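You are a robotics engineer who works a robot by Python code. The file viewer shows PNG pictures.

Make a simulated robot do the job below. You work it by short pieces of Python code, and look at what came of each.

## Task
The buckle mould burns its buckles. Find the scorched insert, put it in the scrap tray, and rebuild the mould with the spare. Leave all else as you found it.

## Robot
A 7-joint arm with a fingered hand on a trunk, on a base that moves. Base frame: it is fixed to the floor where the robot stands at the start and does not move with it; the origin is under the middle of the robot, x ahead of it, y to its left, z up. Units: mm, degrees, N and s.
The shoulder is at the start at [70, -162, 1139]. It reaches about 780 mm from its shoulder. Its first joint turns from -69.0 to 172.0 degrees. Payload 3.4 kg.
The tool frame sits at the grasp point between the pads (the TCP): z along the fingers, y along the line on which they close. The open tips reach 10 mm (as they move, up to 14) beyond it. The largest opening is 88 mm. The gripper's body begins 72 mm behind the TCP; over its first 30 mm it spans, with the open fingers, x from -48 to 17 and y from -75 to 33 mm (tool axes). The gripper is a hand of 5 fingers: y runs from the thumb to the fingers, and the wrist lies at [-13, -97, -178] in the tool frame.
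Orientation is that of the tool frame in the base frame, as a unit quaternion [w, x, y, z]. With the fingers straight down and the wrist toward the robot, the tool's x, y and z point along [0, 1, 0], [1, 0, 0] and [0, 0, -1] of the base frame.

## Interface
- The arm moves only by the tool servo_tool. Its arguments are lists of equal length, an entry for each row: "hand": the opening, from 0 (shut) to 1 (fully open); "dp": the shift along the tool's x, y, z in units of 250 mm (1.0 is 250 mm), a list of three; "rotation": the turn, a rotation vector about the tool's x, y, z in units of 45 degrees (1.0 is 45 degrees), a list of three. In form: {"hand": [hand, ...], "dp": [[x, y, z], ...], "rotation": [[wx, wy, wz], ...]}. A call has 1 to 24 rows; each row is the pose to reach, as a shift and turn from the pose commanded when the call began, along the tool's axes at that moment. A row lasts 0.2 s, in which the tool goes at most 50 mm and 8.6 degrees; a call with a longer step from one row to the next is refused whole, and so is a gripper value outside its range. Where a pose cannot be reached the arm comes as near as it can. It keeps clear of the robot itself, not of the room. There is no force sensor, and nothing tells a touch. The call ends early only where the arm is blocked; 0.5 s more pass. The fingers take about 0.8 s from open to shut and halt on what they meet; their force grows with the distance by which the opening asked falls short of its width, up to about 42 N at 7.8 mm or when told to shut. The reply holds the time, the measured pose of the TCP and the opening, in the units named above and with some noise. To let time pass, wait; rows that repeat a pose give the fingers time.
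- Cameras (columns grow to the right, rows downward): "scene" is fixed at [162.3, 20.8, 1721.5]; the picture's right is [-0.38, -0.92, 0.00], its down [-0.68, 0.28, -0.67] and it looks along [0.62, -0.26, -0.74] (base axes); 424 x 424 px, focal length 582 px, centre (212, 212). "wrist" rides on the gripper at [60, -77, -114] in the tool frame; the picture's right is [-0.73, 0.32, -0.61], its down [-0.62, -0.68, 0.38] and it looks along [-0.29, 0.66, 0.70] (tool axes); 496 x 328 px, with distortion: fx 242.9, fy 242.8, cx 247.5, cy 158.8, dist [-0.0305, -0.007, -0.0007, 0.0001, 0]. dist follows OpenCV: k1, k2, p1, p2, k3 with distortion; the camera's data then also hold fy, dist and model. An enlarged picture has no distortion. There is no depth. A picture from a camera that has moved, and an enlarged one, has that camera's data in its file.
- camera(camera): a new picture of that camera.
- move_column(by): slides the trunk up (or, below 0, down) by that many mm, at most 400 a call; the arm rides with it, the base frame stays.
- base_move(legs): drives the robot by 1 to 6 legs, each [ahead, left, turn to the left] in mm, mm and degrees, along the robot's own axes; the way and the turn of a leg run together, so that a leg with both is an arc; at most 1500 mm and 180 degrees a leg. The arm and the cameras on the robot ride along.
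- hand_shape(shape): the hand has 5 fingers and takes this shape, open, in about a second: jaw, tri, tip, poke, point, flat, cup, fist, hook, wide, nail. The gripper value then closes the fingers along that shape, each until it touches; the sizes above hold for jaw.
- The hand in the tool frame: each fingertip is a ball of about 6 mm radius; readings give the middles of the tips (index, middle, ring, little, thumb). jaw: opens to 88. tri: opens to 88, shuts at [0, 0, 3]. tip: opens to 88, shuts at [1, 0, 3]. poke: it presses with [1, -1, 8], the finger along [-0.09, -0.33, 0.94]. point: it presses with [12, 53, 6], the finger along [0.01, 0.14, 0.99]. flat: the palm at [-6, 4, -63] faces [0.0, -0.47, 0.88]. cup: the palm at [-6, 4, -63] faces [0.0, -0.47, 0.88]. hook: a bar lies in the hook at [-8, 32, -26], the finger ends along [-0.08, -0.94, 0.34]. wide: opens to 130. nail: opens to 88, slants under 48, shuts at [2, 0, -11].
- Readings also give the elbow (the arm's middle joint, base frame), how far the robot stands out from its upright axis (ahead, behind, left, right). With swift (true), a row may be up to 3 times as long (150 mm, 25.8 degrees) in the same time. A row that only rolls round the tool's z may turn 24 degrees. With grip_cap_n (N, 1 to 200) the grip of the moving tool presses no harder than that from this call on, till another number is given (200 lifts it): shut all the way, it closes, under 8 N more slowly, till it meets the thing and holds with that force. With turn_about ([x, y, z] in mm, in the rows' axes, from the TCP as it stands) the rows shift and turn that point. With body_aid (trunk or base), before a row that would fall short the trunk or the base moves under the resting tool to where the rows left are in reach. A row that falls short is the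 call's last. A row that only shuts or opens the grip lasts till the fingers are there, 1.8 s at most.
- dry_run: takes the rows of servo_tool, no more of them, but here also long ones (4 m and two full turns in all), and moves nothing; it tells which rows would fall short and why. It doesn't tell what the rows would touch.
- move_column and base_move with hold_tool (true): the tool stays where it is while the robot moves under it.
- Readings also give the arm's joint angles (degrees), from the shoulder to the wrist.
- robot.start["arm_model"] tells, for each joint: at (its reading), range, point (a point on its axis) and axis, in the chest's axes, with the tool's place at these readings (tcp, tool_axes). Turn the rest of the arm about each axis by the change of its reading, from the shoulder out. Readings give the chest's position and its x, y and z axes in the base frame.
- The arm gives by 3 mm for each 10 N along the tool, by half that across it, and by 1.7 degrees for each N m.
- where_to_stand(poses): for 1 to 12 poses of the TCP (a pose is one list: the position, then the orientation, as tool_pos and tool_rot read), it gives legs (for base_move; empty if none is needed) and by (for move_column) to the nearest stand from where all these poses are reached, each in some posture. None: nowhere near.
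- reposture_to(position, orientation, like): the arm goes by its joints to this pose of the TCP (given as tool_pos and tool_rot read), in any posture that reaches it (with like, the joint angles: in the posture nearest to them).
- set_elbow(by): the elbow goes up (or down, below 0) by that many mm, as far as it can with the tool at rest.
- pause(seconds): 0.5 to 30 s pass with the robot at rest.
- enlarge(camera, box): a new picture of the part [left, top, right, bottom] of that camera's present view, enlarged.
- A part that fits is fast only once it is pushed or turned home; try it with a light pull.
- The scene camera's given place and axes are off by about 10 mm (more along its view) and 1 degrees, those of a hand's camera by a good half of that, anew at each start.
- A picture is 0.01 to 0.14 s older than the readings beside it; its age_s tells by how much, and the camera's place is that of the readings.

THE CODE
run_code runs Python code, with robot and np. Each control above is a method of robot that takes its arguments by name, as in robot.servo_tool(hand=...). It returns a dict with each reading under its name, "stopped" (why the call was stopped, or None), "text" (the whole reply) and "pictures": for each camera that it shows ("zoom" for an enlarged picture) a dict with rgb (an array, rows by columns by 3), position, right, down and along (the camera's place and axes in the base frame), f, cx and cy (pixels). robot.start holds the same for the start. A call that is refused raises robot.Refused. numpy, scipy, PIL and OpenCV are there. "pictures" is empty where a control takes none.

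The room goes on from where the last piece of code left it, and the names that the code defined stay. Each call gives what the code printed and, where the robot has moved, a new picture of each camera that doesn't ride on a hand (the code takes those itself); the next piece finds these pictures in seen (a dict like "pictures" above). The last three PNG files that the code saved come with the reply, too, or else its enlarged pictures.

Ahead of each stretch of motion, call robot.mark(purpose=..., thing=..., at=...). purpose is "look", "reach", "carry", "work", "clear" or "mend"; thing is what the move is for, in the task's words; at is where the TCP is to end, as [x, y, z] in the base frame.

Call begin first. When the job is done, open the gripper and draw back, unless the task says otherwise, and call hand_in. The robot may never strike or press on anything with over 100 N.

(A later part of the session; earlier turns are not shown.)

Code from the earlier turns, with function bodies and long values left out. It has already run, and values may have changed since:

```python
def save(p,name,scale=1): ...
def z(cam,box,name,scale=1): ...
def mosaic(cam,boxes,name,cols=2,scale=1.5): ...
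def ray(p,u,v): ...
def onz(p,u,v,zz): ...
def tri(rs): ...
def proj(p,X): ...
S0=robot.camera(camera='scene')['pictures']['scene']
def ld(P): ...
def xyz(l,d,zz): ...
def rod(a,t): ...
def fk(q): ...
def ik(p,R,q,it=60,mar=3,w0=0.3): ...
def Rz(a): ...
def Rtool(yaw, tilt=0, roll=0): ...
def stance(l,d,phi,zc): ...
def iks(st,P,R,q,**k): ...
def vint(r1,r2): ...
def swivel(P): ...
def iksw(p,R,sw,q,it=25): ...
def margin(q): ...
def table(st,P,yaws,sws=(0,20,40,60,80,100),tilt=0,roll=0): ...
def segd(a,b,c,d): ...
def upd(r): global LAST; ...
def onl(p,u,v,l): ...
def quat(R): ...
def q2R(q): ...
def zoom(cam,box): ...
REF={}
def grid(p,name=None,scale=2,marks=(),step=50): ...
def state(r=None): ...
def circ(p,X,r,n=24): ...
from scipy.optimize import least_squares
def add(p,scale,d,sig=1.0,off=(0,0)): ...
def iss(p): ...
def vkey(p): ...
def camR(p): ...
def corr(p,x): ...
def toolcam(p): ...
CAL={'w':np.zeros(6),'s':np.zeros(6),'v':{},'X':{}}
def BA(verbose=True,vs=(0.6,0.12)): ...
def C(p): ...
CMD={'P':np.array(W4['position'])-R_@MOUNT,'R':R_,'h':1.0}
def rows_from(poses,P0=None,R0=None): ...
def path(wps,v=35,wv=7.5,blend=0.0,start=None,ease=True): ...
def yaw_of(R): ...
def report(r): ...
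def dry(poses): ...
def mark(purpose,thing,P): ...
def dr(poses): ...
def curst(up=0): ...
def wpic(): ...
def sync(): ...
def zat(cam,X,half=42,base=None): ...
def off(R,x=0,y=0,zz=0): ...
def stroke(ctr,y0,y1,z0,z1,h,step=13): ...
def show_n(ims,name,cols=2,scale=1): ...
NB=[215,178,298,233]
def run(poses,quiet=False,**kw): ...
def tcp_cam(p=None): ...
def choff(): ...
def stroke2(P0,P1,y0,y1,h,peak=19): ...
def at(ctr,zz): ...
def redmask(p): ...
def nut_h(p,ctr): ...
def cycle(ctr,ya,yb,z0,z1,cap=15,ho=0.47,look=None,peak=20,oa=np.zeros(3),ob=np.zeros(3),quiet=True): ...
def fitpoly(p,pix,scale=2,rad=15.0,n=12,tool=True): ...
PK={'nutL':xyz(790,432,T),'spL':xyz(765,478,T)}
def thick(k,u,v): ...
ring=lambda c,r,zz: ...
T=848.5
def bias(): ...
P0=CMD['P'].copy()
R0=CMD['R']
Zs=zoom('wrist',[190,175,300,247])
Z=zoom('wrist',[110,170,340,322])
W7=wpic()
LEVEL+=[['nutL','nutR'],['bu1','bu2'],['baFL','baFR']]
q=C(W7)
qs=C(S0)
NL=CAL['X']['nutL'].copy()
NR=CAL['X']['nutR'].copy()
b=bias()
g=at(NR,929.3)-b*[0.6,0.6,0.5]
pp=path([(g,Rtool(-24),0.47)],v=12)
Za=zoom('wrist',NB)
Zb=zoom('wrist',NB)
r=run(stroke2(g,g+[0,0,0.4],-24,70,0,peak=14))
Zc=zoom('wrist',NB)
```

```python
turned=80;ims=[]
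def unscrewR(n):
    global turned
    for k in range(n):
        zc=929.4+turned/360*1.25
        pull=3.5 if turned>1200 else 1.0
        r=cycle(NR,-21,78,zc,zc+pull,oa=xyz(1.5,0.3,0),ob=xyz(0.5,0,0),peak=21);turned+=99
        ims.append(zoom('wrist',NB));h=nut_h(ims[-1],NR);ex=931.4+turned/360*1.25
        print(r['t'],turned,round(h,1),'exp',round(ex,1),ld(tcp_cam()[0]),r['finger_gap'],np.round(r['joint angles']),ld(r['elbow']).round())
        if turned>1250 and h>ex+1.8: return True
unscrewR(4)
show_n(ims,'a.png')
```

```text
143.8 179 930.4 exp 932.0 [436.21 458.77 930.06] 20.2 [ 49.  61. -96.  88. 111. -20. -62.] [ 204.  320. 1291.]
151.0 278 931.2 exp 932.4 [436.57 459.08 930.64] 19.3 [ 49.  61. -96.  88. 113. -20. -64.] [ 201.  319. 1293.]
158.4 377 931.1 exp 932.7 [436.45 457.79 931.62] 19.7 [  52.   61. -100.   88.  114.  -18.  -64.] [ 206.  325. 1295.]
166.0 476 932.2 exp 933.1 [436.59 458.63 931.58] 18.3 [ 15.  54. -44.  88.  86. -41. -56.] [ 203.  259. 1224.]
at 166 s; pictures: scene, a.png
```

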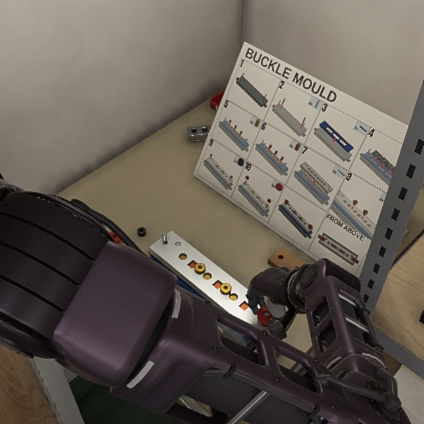

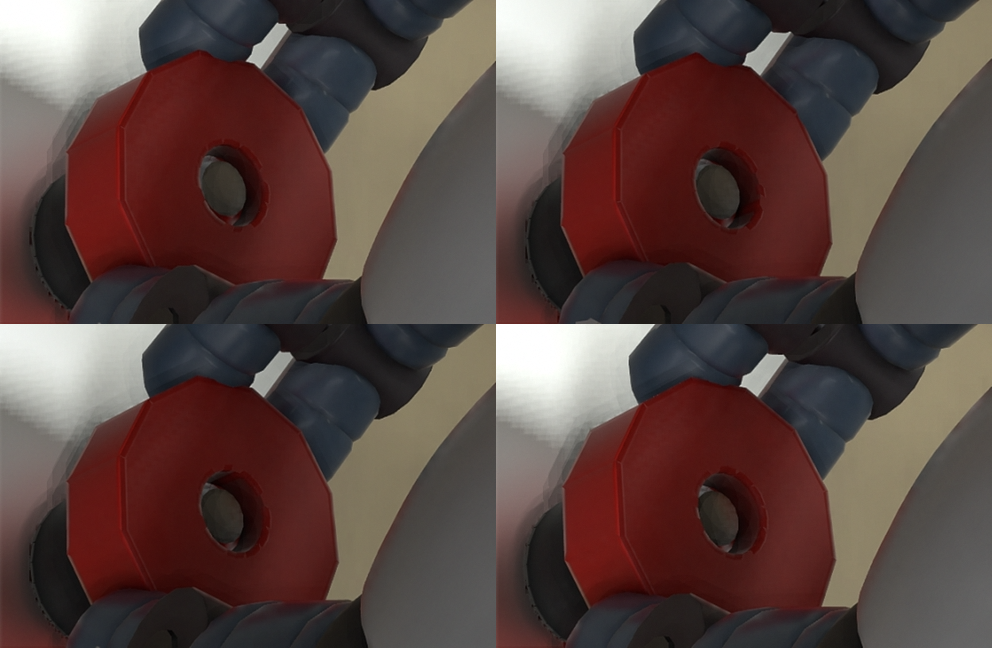

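```python
ims=[]
def unscrewR(n):
    global turned
    for k in range(n):
        zc=929.0+turned/360*1.25
        pull=4 if turned>1200 else 1.0
        r=cycle(NR,-21,78,zc,zc+pull,oa=xyz(1.5,0.3,0),ob=xyz(0.2,1.3,0),peak=21);turned+=97
        ims.append(zoom('wrist',NB));h=nut_h(ims[-1],NR);ex=930.6+turned/360*1.25
        print(r['t'],turned,round(h,1),'exp',round(ex,1),ld(tcp_cam()[0]),r['finger_gap'],np.round(r['joint angles']),ld(r['elbow']).round())
        if turned>1250 and h>ex+2.0: return True
unscrewR(9)
show_n(ims,'a.png',cols=3)
```

```text
172.1 573 931.1 exp 932.6 [435.83 457.75 930.39] 21.3 [ 16.  55. -46.  88.  87. -41. -56.] [ 202.  261. 1224.]
178.6 670 932.4 exp 932.9 [436.69 458.55 931.98] 18.6 [ 16.  54. -45.  88.  86. -41. -56.] [ 206.  258. 1223.]
184.6 767 933.1 exp 933.3 [437.19 459.64 931.53] 19.9 [ 16.  55. -45.  88.  87. -41. -56.] [ 203.  259. 1227.]
190.7 864 933.6 exp 933.6 [437.56 459.47 932.05] 17.2 [ 16.  55. -46.  88.  87. -41. -56.] [ 202.  262. 1228.]
196.8 961 932.9 exp 933.9 [435.61 459.55 931.26] 19.9 [ 17.  55. -46.  88.  87. -41. -56.] [ 201.  263. 1229.]
203.8 1058 933.1 exp 934.3 [436.99 458.98 932.53] 18.8 [ 17.  55. -46.  88.  88. -41. -56.] [ 203.  264. 1230.]
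210.9 1155 934.0 exp 934.6 [437.55 459.64 932.75] 19.1 [ 17.  55. -47.  88.  88. -40. -56.] [ 202.  261. 1228.]
216.9 1252 932.5 exp 934.9 [437.14 457.71 932.8 ] 20.9 [ 18.  56. -49.  88.  88. -39. -55.] [ 201.  266. 1233.]
223.4 1349 935.1 exp 935.3 [436.52 458.92 935.19] 18.8 [ 18.  56. -49.  89.  88. -39. -55.] [ 200.  265. 1237.]
at 223 s; pictures: scene, a.png
```

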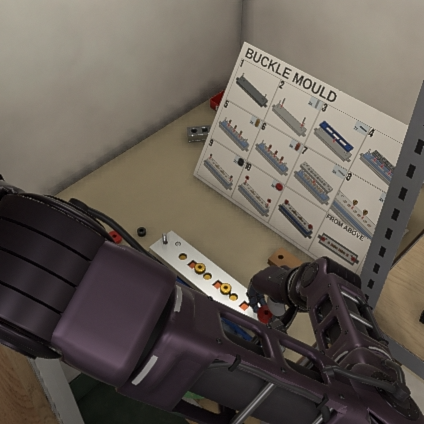

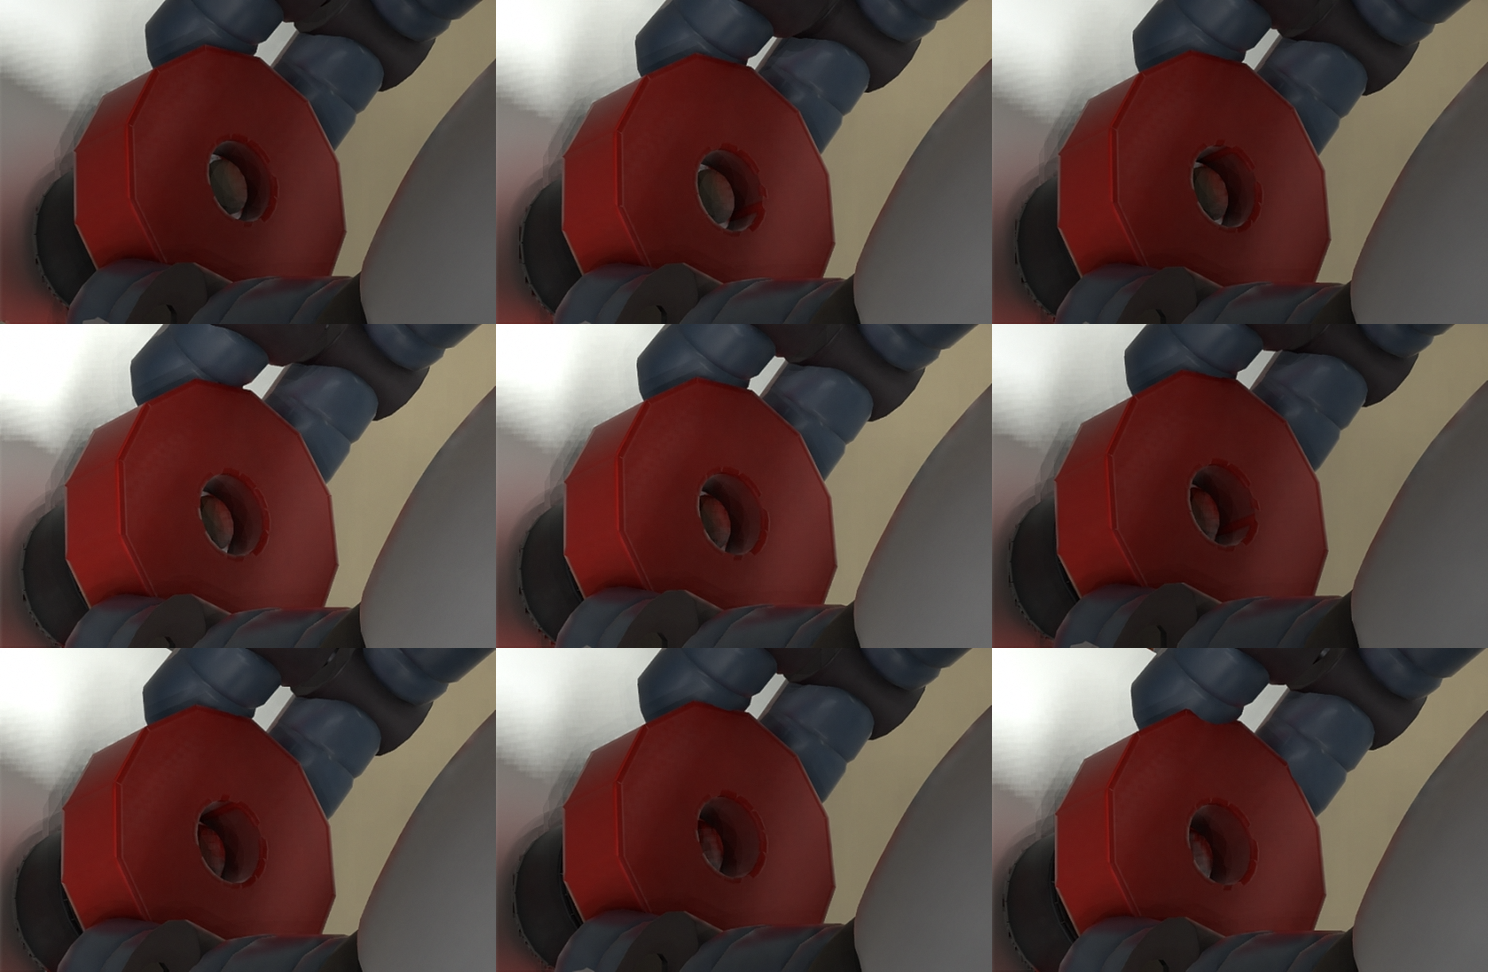

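```python
turned=1255;ims=[]
for k in range(4):
    zc=929.2+turned/360*1.25
    r=cycle(NR,-21,78,zc,zc+4.5,oa=xyz(1.5,0.3,0),ob=xyz(0.2,1.8,0),peak=21);turned+=90
    ims.append(zoom('wrist',NB));h=nut_h(ims[-1],NR);ex=930.6+turned/360*1.25
    print(r['t'],turned,round(h,1),'exp',round(ex,1),ld(tcp_cam()[0]),ld(np.array(r['tool_pos'])-CMD['P']),r['finger_gap'])
    if h>ex+1.8 or tcp_cam()[0][2]-CMD['P'][2]>-0.5: break
show_n(ims,'a.png',cols=2,scale=1.3)
```

```text
229.8 1345 936.2 exp 935.3 [437.26 460.13 934.95] [-0.1  -2.17 -2.66] 20.4
236.1 1435 935.1 exp 935.6 [435.74 458.87 934.84] [-0.49 -3.54 -2.67] 20.7
242.6 1525 939.1 exp 935.9 [436.02 459.89 938.21] [ 0.4  -4.2   0.12] 20.6
at 243 s; pictures: scene, a.png
```

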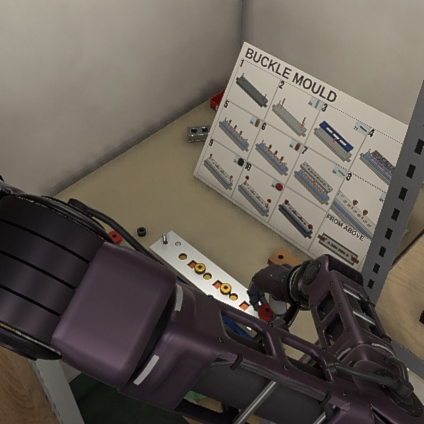

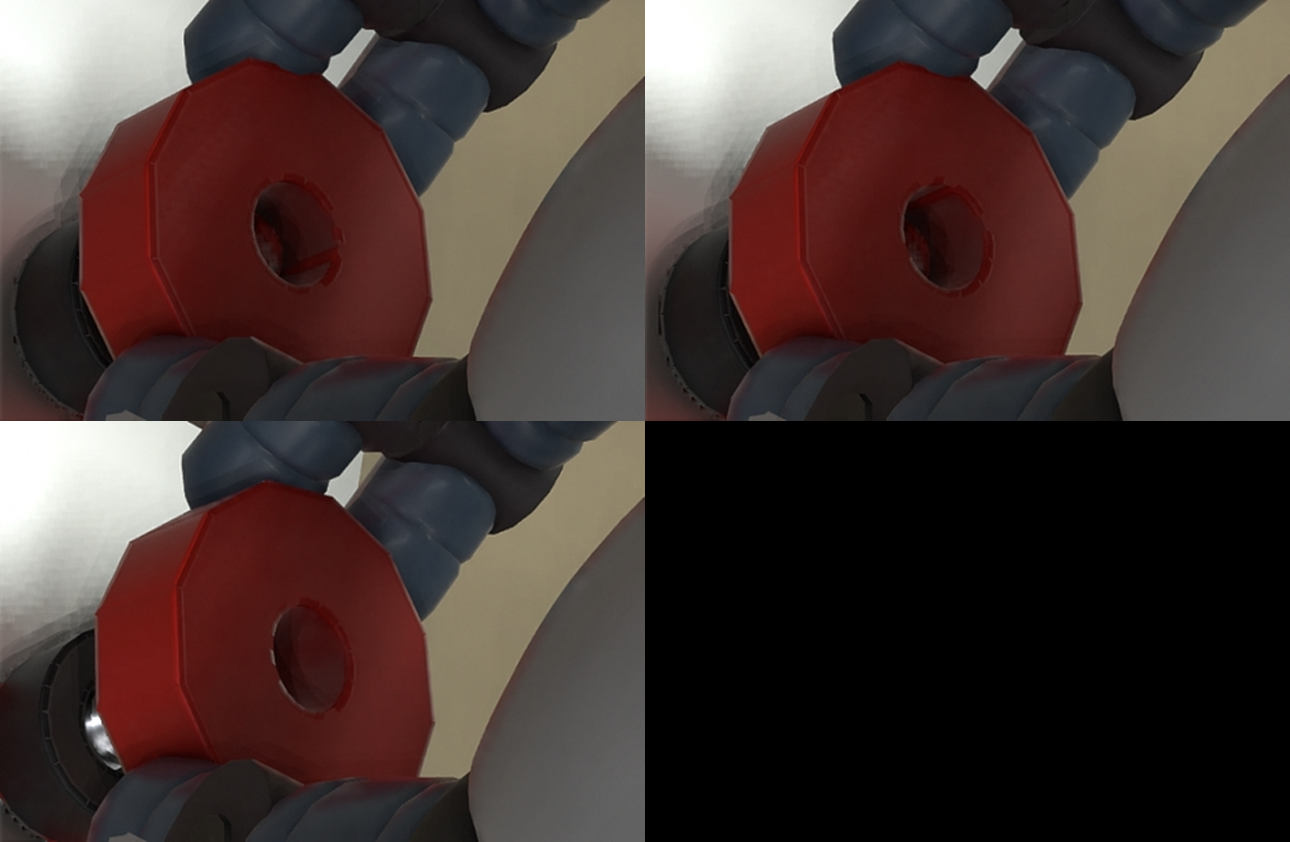

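```python
q=C(REF['rack'])
for u,v in ((62,244),(356,457),(382,472),(698,701),(831,568)): print(ld(onz(q,u/2,v/2,863)))
g=xyz(424,552,T+14.0)
mark('carry','right nut',g)
P0=CMD['P'].copy()
pp=path([(P0+[0,0,16],CMD['R'],0,7),(xyz(437,475,958),Rtool(30),0),(xyz(425,550,940),Rtool(-8),0),(g+[0,0,25],Rtool(-12),0,25),(g+[0,0,6],Rtool(-12),0,12)],blend=0.8);print(dr(pp))
r=run(pp);print(ld(tcp_cam()[0]),r['fingertips'])
Z=zoom('wrist',[170,170,310,262]);grid(Z,'a.png');grid(wpic(),'b.png')
```

```text
[534.67 592.74 863.  ]
[465.51 592.09 863.  ]
[460.1 592.7 863. ]
[390.39 592.01 863.  ]
[389.58 631.11 863.  ]
every row is in reach
t 246.7 tcp [424.51 552.21 869.2 ] err [0.51 0.21 0.7 ] rot err [ 0.11  0.03 -0.15] yaw -12.1 gap 20.5 q [ 11.  25. -23.  73.  -3. -52.  56.] elbow [ 320.  234. 1135.] chest z 1408.0
[422.86 552.6  867.89] [[6.6, 14.6, 3.0], [-6.9, 16.9, 3.4], [-20.8, -4.0, -54.9], [-31.1, -5.4, -58.7], [0.1, -17.7, 2.2]]
at 247 s; pictures: scene, a.png, b.png
```

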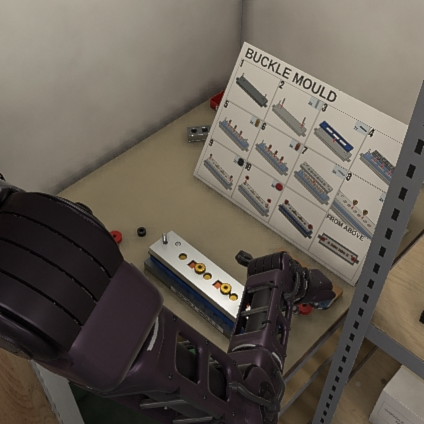

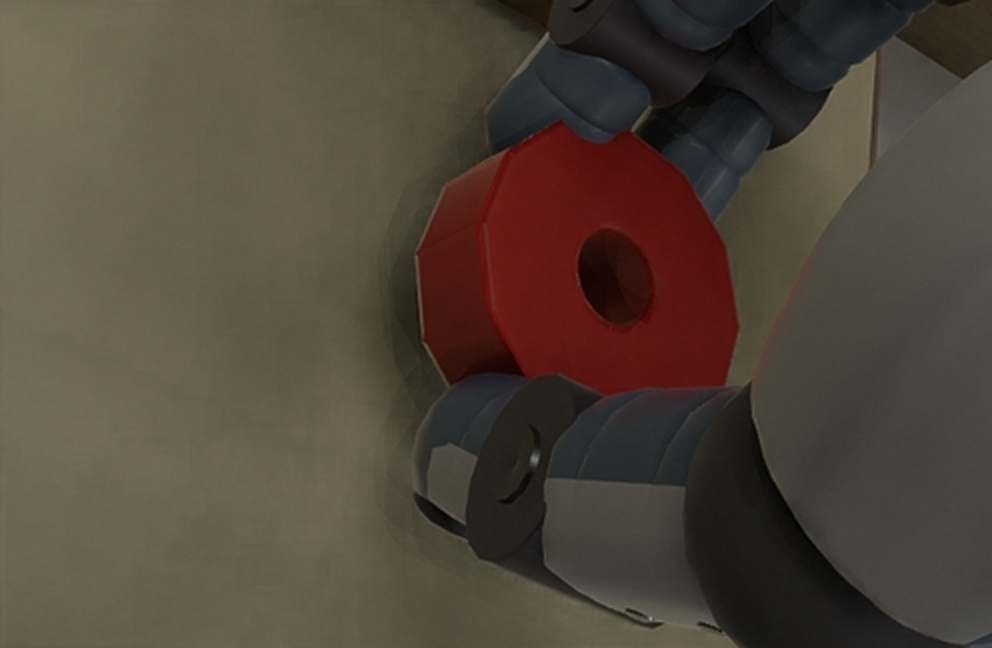

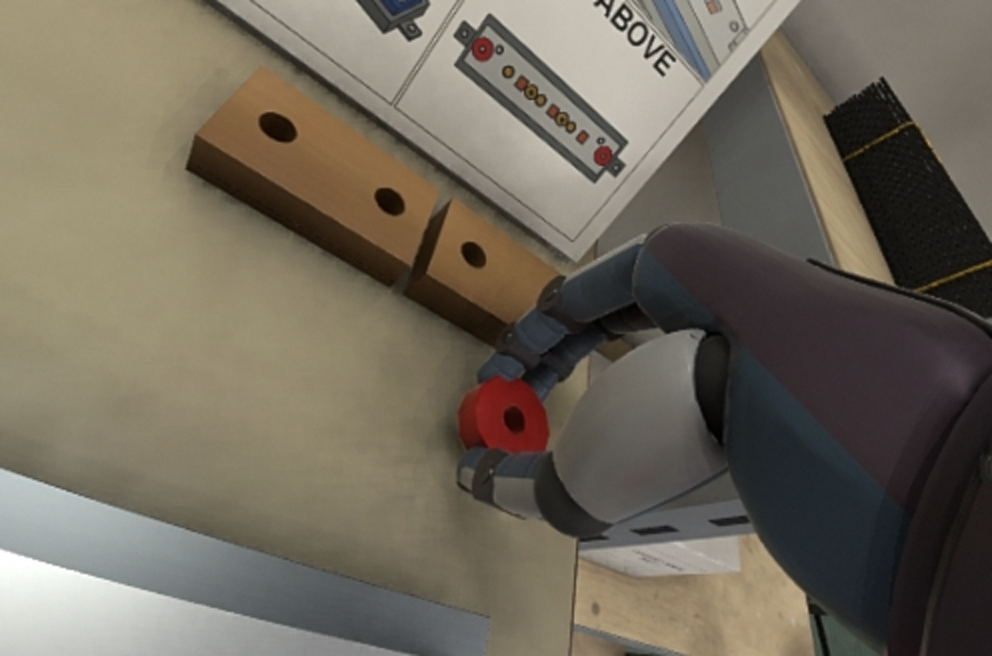

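```python
x,cst=fitpoly(Z,[(0,563,121),(1,505,153),(2,484,223),(3,494,310),(7,738,328),(8,727,246),(9,686,174)]);print(x,cst)
dz=tcp_cam()[0][2]-(T+13.1+x[2])+0.2;print(dz)
P0=CMD['P']-[0,0,dz];R0=CMD['R']
r=run(path([(P0,R0,0)],v=6));print(ld(tcp_cam()[0]))
mark('clear','right nut',P0+[0,0,70])
r=run([(P0,R0,0.41)],quiet=True)
Zn=zoom('wrist',[170,170,310,262]);grid(Zn,'a.png')
g=at(NR,947)+xyz(1,0,0)
mark('reach','right spacer',at(NR,917.5))
r=run(path([(P0+[0,0,30],R0,0.41,20),(P0+[0,0,88],R0,0.41),(g,Rtool(0),0.38)],blend=0.9));print(ld(tcp_cam()[0]))
Z=zoom('wrist',[130,170,290,275]);grid(Z,'b.png',marks=[proj(C(Z),at(NR,zz)) for zz in (906.7,917.5,930.8)])
```

```text
[ -9.92  15.75  13.33 156.02  75.02 380.76] 201.18296801958857
-6.845137709797245
t 247.8 tcp [423.97 551.43 876.9 ] err [-0.03 -0.57  1.55] rot err [ 0.14 -0.07 -0.15] yaw -12.1 gap 20.5 q [ 11.  25. -22.  75.  -3. -53.  56.] elbow [ 316.  230. 1137.] chest z 1408.0
[421.09 552.28 875.15]
t 251.3 tcp [436.62 460.26 947.7 ] err [-0.35 -0.21  0.7 ] rot err [ 0.07 -0.34  0.03] yaw 0.0 gap 34.0 q [ -5.  36. -22. 110.   1. -66.  53.] elbow [ 249.  174. 1145.] chest z 1408.1
[435.58 459.4  946.08]
at 251 s; pictures: scene, a.png, b.png
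```

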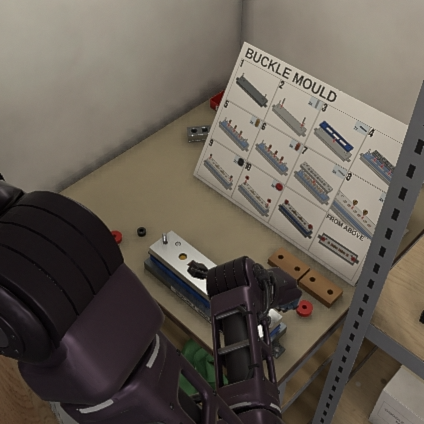

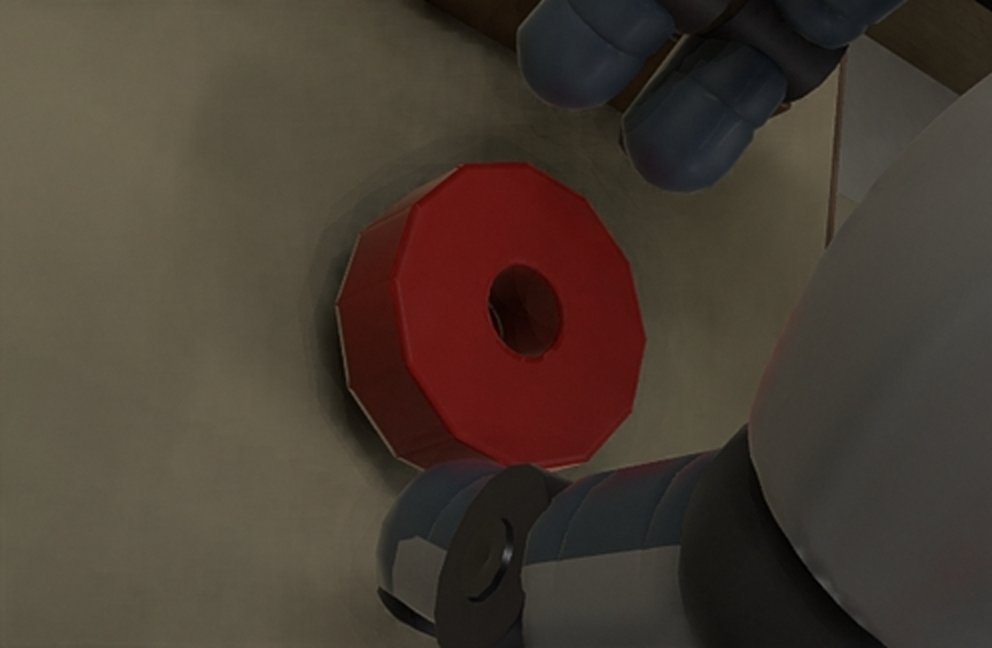

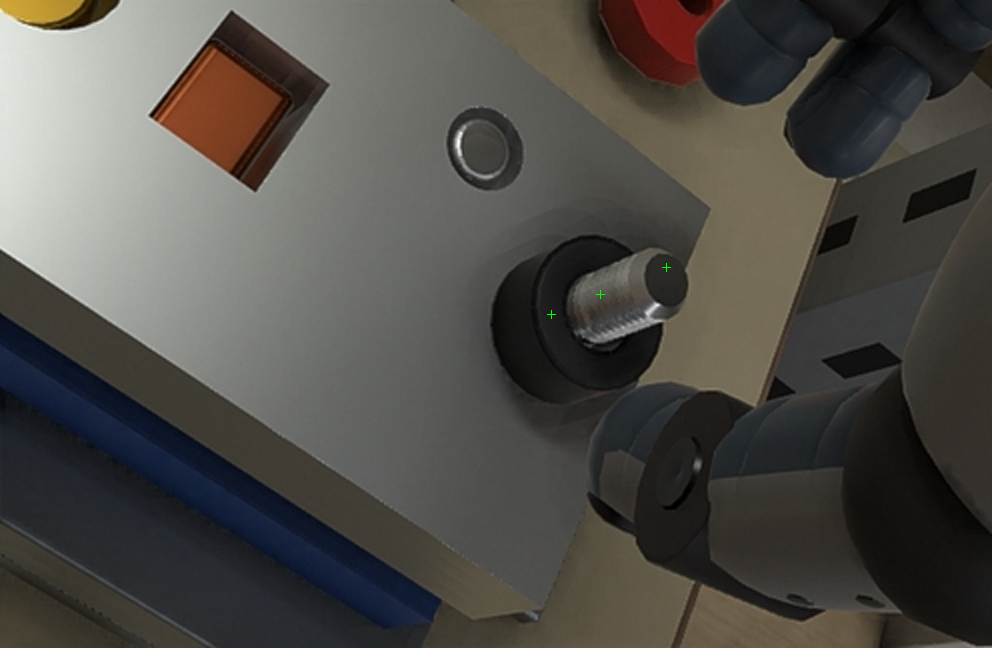

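```python
XM=CAL['X'];XM['studL']=at(NL,930.8);XM['studR']=at(NR,930.8)
def loc(p,d,scale=2,sig=(1.5,0.15),pts=None):
    pts=pts or XM
    def f(x):
        q=corr(p,CAL['w']+x)
        return np.r_[np.ravel([proj(q,pts[k] if isinstance(k,str) else np.array(k))-[(u+.5)/scale-.5,(v+.5)/scale-.5] for k,(u,v) in d.items()]),x/([sig[0]]*3+[sig[1]]*3)]
    s=least_squares(f,np.zeros(6));CAL['v'][vkey(p)]=s.x
    q=corr(p,CAL['w']+s.x);tc=corr(toolcam(p),CAL['w']);R=camR(q)@camR(tc).T;P=q['position']-R@tc['position']
    print('loc: shift',ld(camR(p)@s.x[:3]),'rot',s.x[3:],'res',np.abs(s.fun[:-6]).max().round(1),'tcp',ld(P),'bias',ld(P-CMD['P']))
    return P,R
Pt,Rt=loc(Z,{'s3FL':(150,115),'s3FR':(256,192),'s3BL':(232,11),'s3BR':(329,85),'studR':(666,284)})
q=C(Z);print('dowR',ld(onz(q,485/2,148/2,906.7)),'plBR',ld(onz(q,710/2,209/2,906.7)),'spacer',ld(onz(q,598/2,311/2,917.5)))
XM['dowR']=onz(q,485/2,148/2,906.7);XM['plBR']=onz(q,710/2,209/2,906.7)
PK['nutR']=onz(C(Zn),527/2,311/2,T+13.1);print(ld(PK['nutR']))
```

```text
loc: shift [1.17 0.83 0.78] rot [ 0.05 -0.03 -0.1 ] res 0.9 tcp [436.84 460.33 946.87] bias [-0.12 -0.13 -0.13]
dowR [454.44 474.77 906.7 ] plBR [422.03 488.31 906.7 ] spacer [436.14 459.9  917.5 ]
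[416.67 554.26 861.6 ]
at 251 s; pictures: none, as the robot has not moved
```

```python
g=at(NR,917.8)
r=run(path([(g,CMD['R'],0.35)],v=14)+[(g,CMD['R'],0.0)],grip_cap_n=8);print(ld(tcp_cam()[0]),r['fingertips'])
Za=zoom('wrist',[190,175,300,247])
assert 6<r['finger_gap']<14
gp=xyz(458,552,T+11.6)
mark('carry','right spacer',gp)
r=run(path([(g+[0,0,30],CMD['R'],0,9)],v=9),quiet=True);assert 6<r['finger_gap']<14
Zb=zoom('wrist',[190,175,300,247])
r=run(path([(g+[0,0,38],CMD['R'],0),(xyz(456,548,945),Rtool(-8),0),(gp+[0,0,22],Rtool(-10),0,28),(gp,Rtool(-10),0,8)],blend=0.8));print(ld(tcp_cam()[0]),r['fingertips'])
Zc=zoom('wrist',[190,175,300,247]);show_n([Za,Zb,Zc],'a.png',scale=1.4)
```

```text
t 253.7 tcp [434.94 459.86 918.8 ] err [-1.02 -0.61  1.  ] rot err [ 0.07 -0.34  0.03] yaw 0.0 gap 9.4 q [ -6.  34. -23. 105.  -1. -61.  53.] elbow [ 256.  168. 1145.] chest z 1408.1
[433.91 460.08 917.41] [[7.3, 10.1, 4.1], [-7.8, 8.8, 3.7], [-21.0, -6.2, -46.7], [-31.4, -6.9, -53.4], [-0.5, -13.8, 3.3]]
t 257.4 tcp [458.27 552.   860.1 ] err [ 0.27 -0.    0.  ] rot err [ 0.25 -0.04 -0.07] yaw -10.1 gap 8.3 q [ 14.  21. -24.  70.  -6. -51.  56.] elbow [ 343.  239. 1127.] chest z 1408.0
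[455.29 553.04 859.18] [[6.9, 10.0, 3.6], [-8.2, 7.3, 3.5], [-20.9, -4.0, -54.8], [-31.1, -4.8, -58.7], [0.3, -13.0, 1.8]]
at 257 s; pictures: scene, a.png
```

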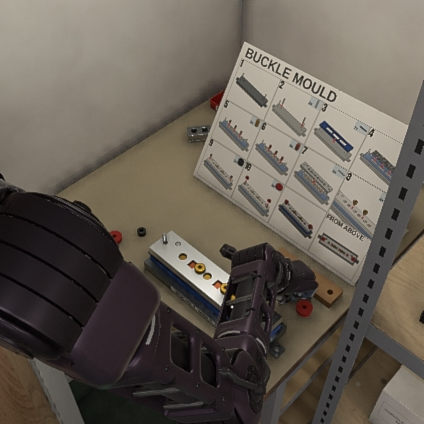

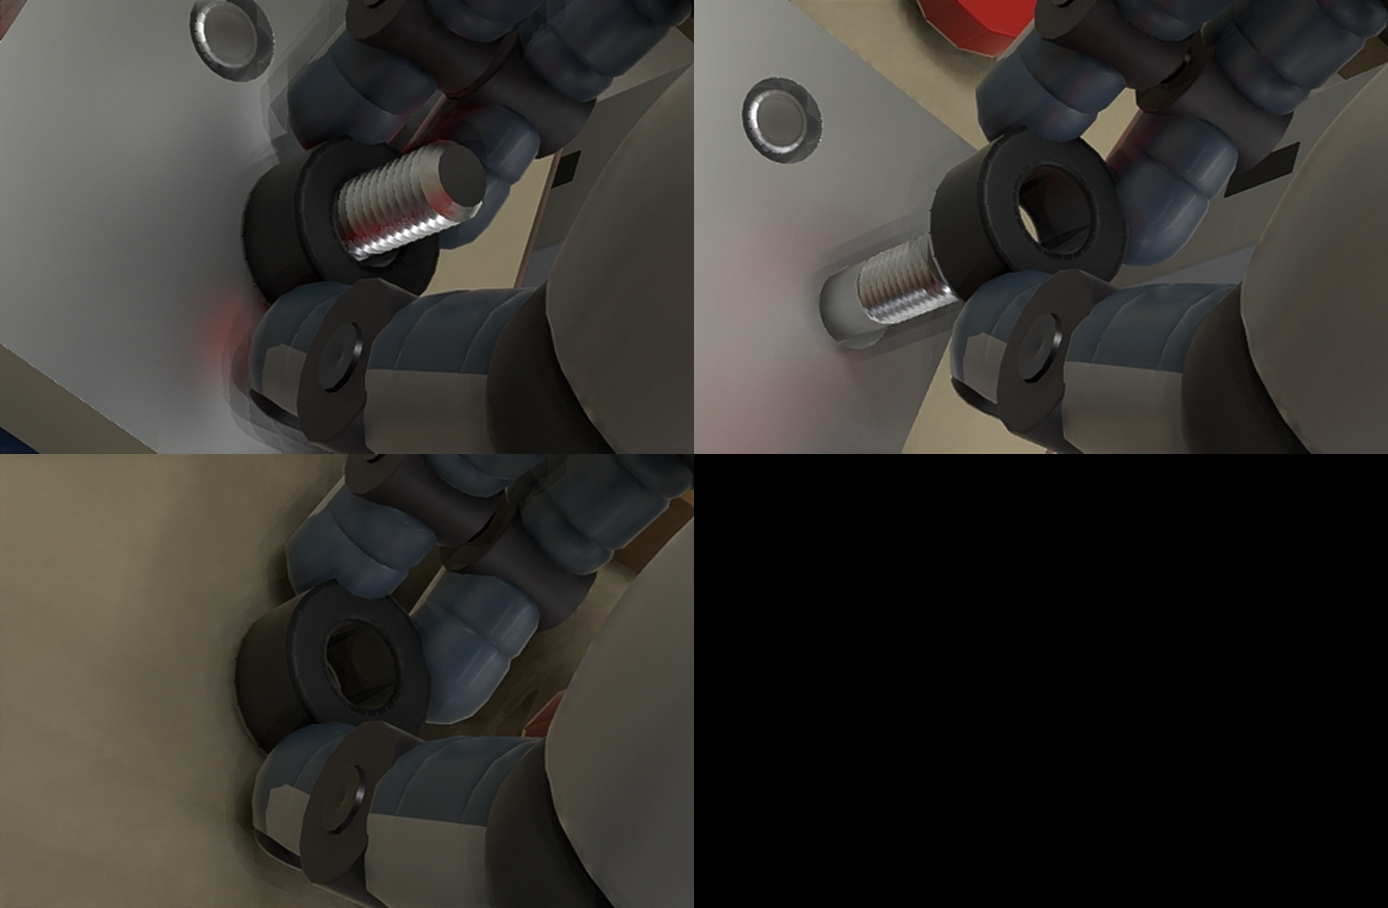

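```python
MY=-0.76
MC=(NL+NR)/2;Mv=(NL-NR);Mv[2]=0;Mv/=np.linalg.norm(Mv);Nv=np.cross(Mv,[0,0,1.]);print(ld(Nv))
def mo(m,n,zz): return at(MC+m*Mv+n*Nv,zz)
def mn(P): d=np.array(P)-MC;return np.array([d@Mv,d@Nv,P[2]])
P0=CMD['P'].copy();R0=CMD['R']
mark('clear','right spacer',P0+[0,0,70])
r=run([(P0,R0,0.31)],quiet=True)
Zs=zoom('wrist',[190,175,300,247]);grid(Zs,'a.png')
RP=Rtool(MY,1.2);g=mo(0.2,0,935)
mark('reach','top plate',mo(0.2,0,903.5))
pp=path([(P0+[0,0,25],R0,0.31,20),(P0+xyz(8,-5,82),R0,0.45),(g+[0,0,8],RP,0.8),(g,RP,0.8)],blend=1.0);print(dr(pp))
r=run(pp);print(ld(tcp_cam()[0]),r['fingertips'])
Z=zoom('wrist',[40,130,340,328]);grid(Z,'b.png',marks=[proj(C(Z),XM[k]) for k in XM])
grid(zoom('scene',[135,215,305,385]),'c.png')
```

```text
[-0.01  1.    0.  ]
every row is in reach
t 261.1 tcp [555.59 461.29 936.4 ] err [-1.64 -0.78  1.4 ] rot err [-0.03 -0.25 -0.27] yaw -1.0 gap 70.4 q [  5.  18. -32. 102. -13. -73.  56.] elbow [ 348.  192. 1112.] chest z 1408.0
[555.19 461.01 934.93] [[7.2, 41.0, 3.0], [-7.3, 41.3, 3.1], [-20.0, -5.8, -46.5], [-31.6, -7.0, -51.8], [-0.1, -41.9, 2.8]]
at 261 s; pictures: scene, a.png, b.png, c.png
```

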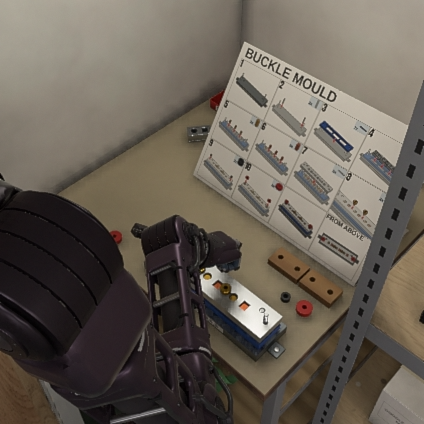

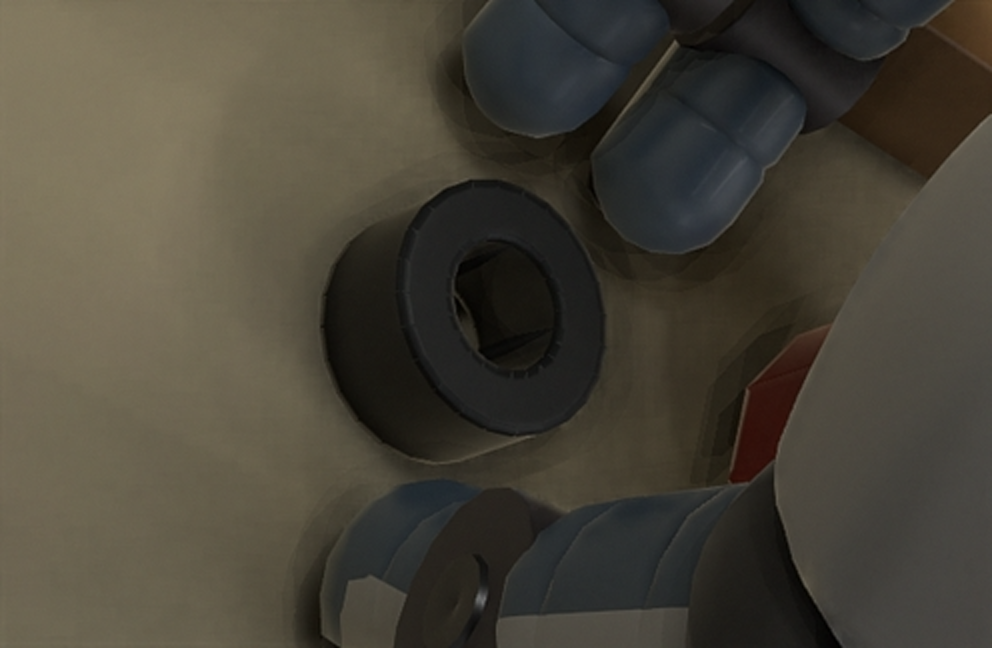

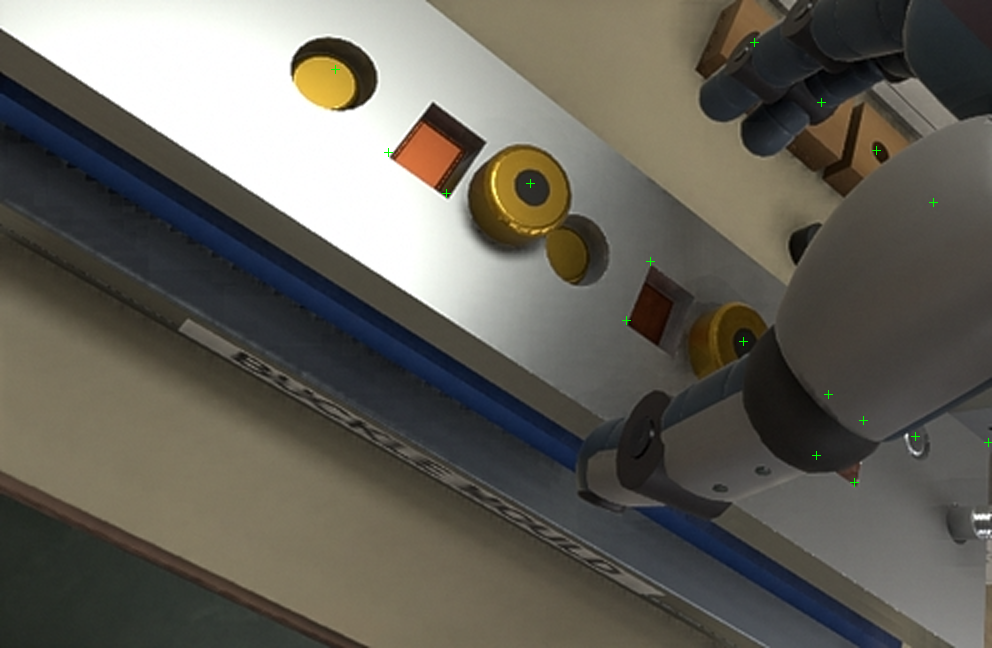

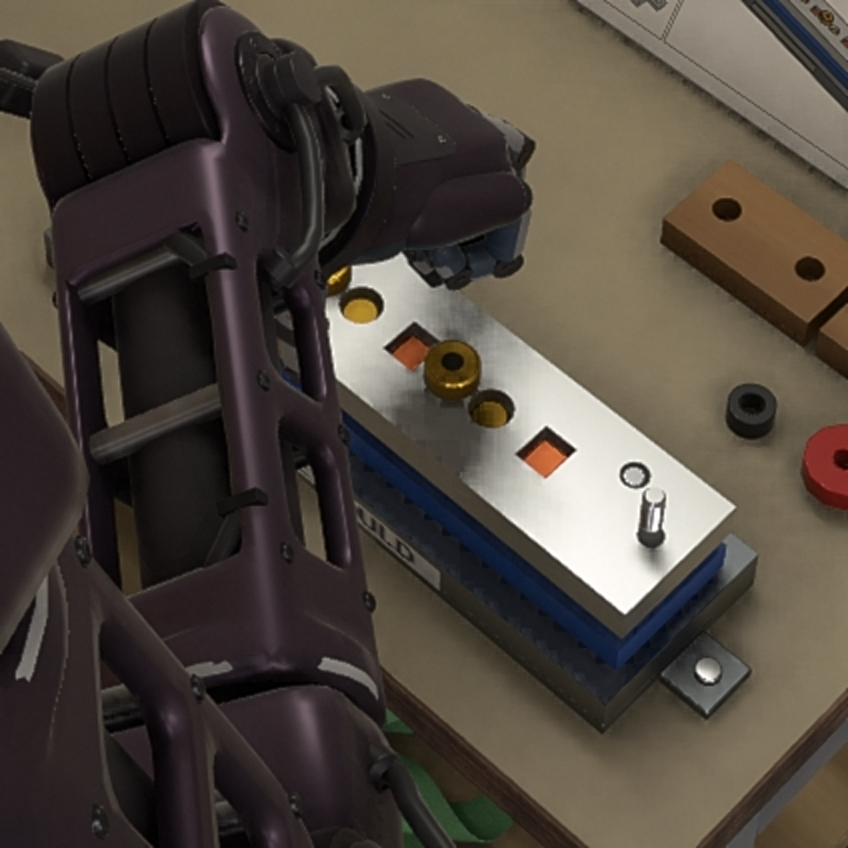

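```python
PK['spR']=onz(C(Zs),506/2,307/2,T+11);print(ld(PK['spR']))
Pt,Rt=loc(Z,{'rh1':(333,73),'s1FL':(390,157),'s1FR':(448,197),'bu1':(532,187),'s2FL':(627,324),'s2BL':(652,266),'dowR':(917,441)})
b=Pt-CMD['P'];assert np.linalg.norm(b)<4
g=mo(0.2,0,903.0)-b
r=run(path([(g,RP,0.76)],v=13));print(ld(tcp_cam()[0]))
r=run([(g,RP,0.0)],grip_cap_n=36);print(ld(tcp_cam()[0]),r['fingertips'])
PB=[40,110,340,308]
ZP0=zoom('wrist',PB);grid(ZP0,'a.png');GP=dict(CMD)
SP0=zoom('scene',[195,235,305,365]);grid(SP0,'b.png')
```

```text
[459.16 551.22 859.5 ]
loc: shift [ 0.58  0.82 -0.36] rot [ 0.04  0.   -0.02] res 1.2 tcp [555.82 461.9  934.6 ] bias [-1.42 -0.17 -0.4 ]
t 262.3 tcp [558.73 461.34 903.9 ] err [ 0.07 -0.9   0.5 ] rot err [ 0.1  -0.33 -0.27] yaw -1.0 gap 68.4 q [  5.  17. -34.  94. -15. -67.  59.] elbow [ 355.  188. 1110.] chest z 1409.2
[557.65 461.41 903.58]
t 263.8 tcp [558.33 461.28 904.1 ] err [-0.33 -0.97  0.7 ] rot err [ 0.06 -0.11 -0.38] yaw -1.1 gap 38.2 q [  5.  17. -34.  94. -15. -67.  58.] elbow [ 353.  189. 1110.] chest z 1409.2
[557.23 461.32 903.82] [[7.8, 30.2, 3.6], [-7.1, 30.4, 3.0], [-20.5, -5.4, -50.7], [-29.8, -6.4, -56.6], [-0.1, -32.4, 3.1]]
at 264 s; pictures: scene, a.png, b.png
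```

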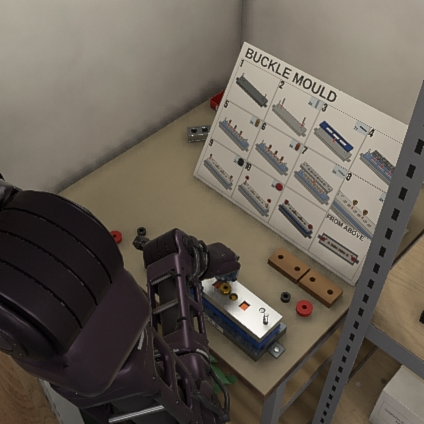

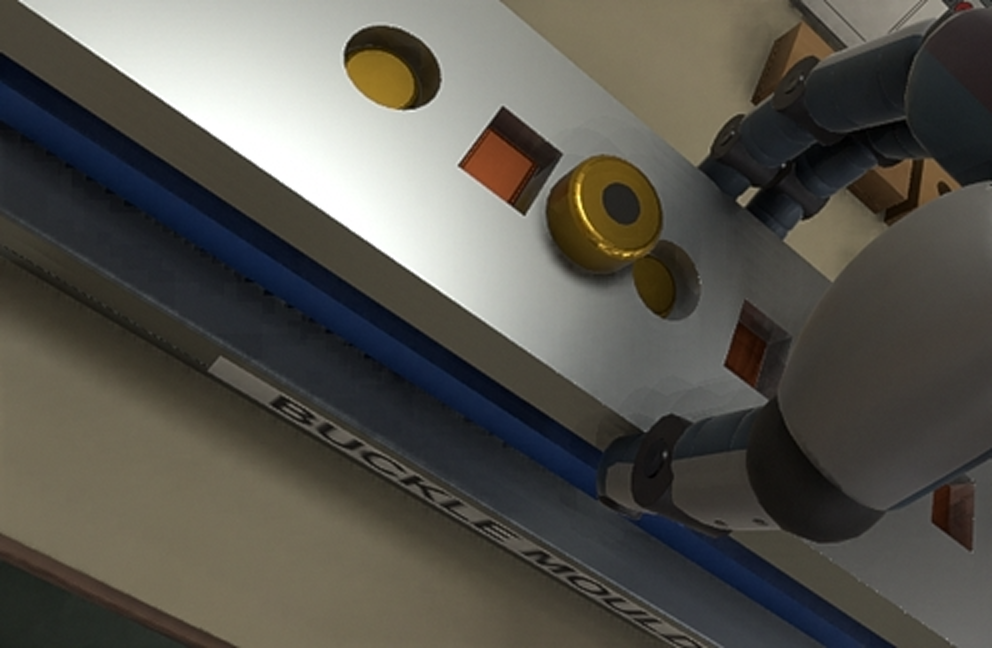

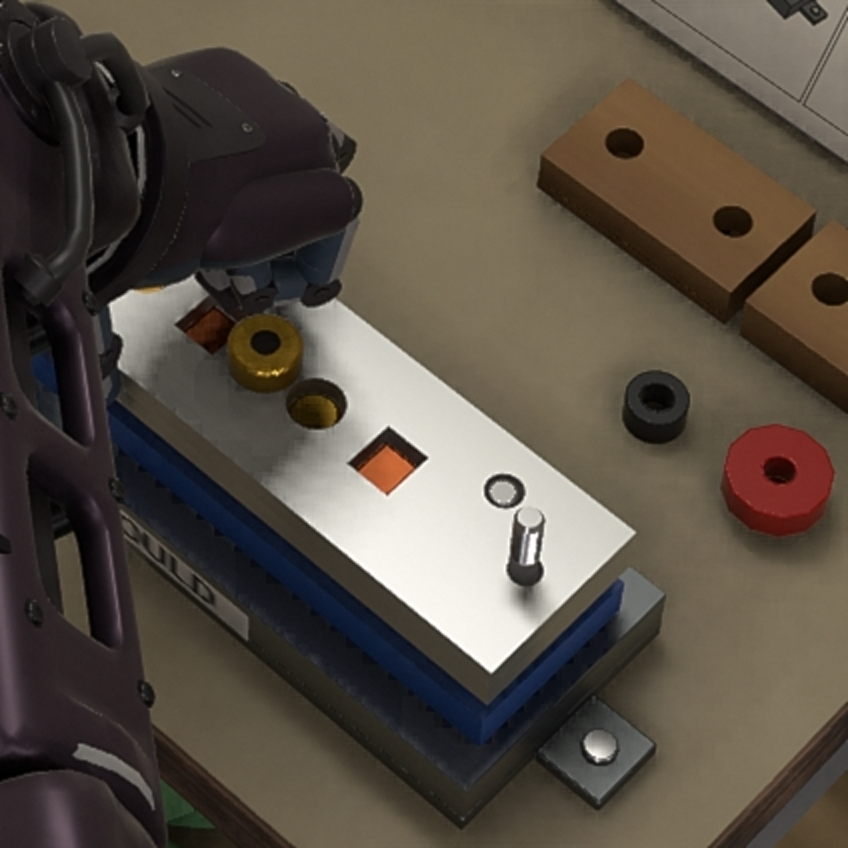

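```python
mark('carry','top plate',xyz(675,562,862))
r=run(path([(GP['P']+[0,0,15],RP,0)],v=4));print(ld(tcp_cam()[0]),r['fingertips'])
Z=zoom('wrist',PB);grid(Z,'a.png')
grid(zoom('scene',[195,235,305,365]),'b.png')
```

```text
t 265.5 tcp [558.56 463.01 918.9 ] err [-0.1   0.77  0.5 ] rot err [-0.01 -0.36 -0.16] yaw -0.9 gap 37.4 q [  5.  17. -33.  98. -14. -70.  57.] elbow [ 351.  190. 1111.] chest z 1407.0
[557.39 462.13 917.3 ] [[6.8, 30.1, 3.1], [-7.5, 30.2, 3.2], [-21.3, -4.7, -53.4], [-31.3, -5.3, -58.9], [-0.1, -32.4, 3.1]]
at 266 s; pictures: scene, a.png, b.png
```

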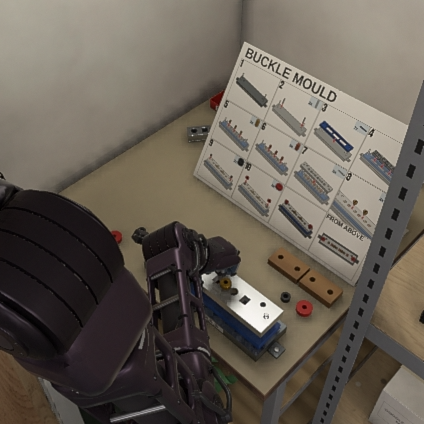

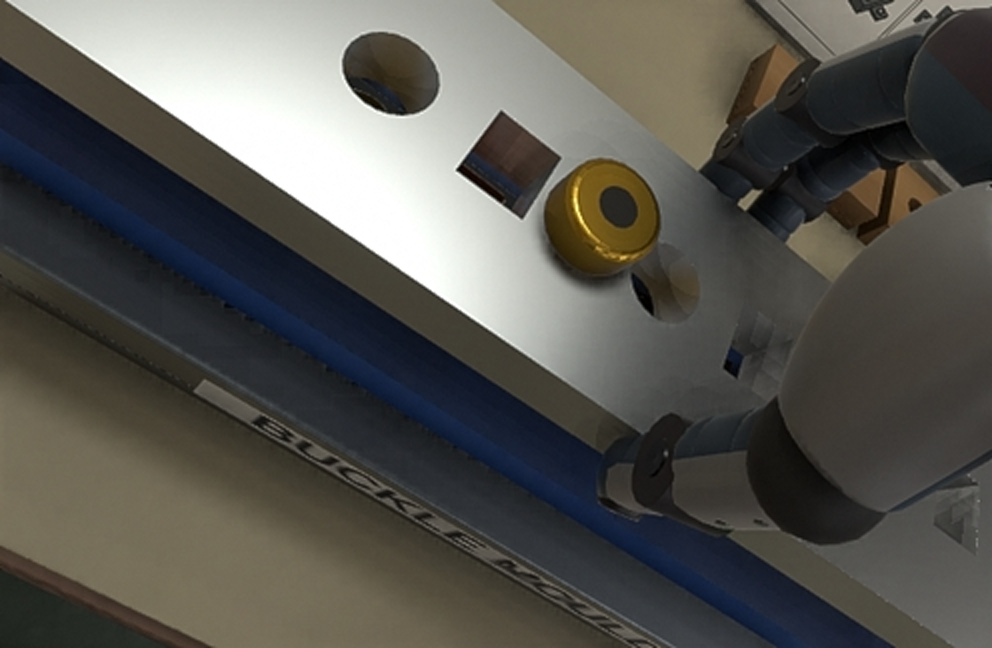

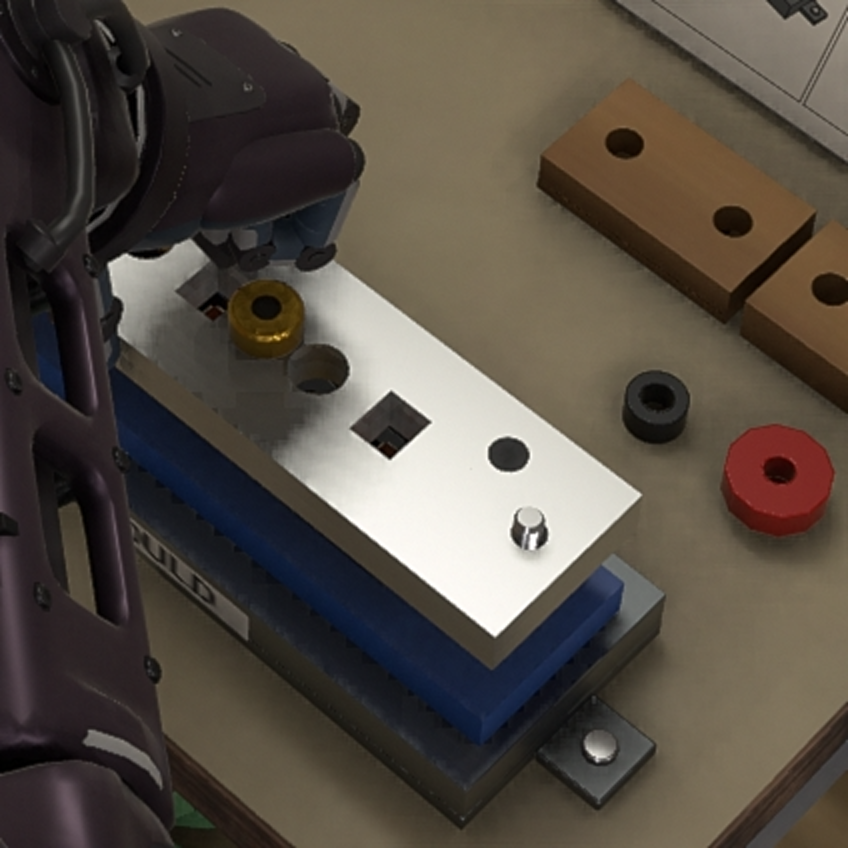

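```python
pp=path([(GP['P']+[0,0,50],RP,0)],v=7);print(dr(pp))
r=run(pp);print(ld(tcp_cam()[0]),r['fingertips'])
ZP1=zoom('wrist',PB);grid(ZP1,'a.png')
SP1=zoom('scene',[195,235,305,365]);grid(SP1,'b.png')
gp=xyz(680,560,863)
print(dr(path([(GP['P']+xyz(15,60,50),RP,0),(gp+[0,0,40],RP,0),(gp,RP,0)],blend=1)))
```

```text
every row is in reach
t 267.3 tcp [560.03 462.88 948.4 ] err [ 1.37  0.64 -5.  ] rot err [ 0.51 -0.6  -0.16] yaw -0.9 gap 36.5 q [  5.  18. -32. 104. -12. -76.  55.] elbow [ 348.  192. 1114.] chest z 1408.0
[559.14 462.42 946.53] [[8.0, 30.6, 2.8], [-6.9, 29.9, 3.7], [-20.6, -4.7, -56.3], [-31.3, -5.3, -58.9], [1.6, -32.0, 3.3]]
every row is in reach
at 267 s; pictures: scene, a.png, b.png
```

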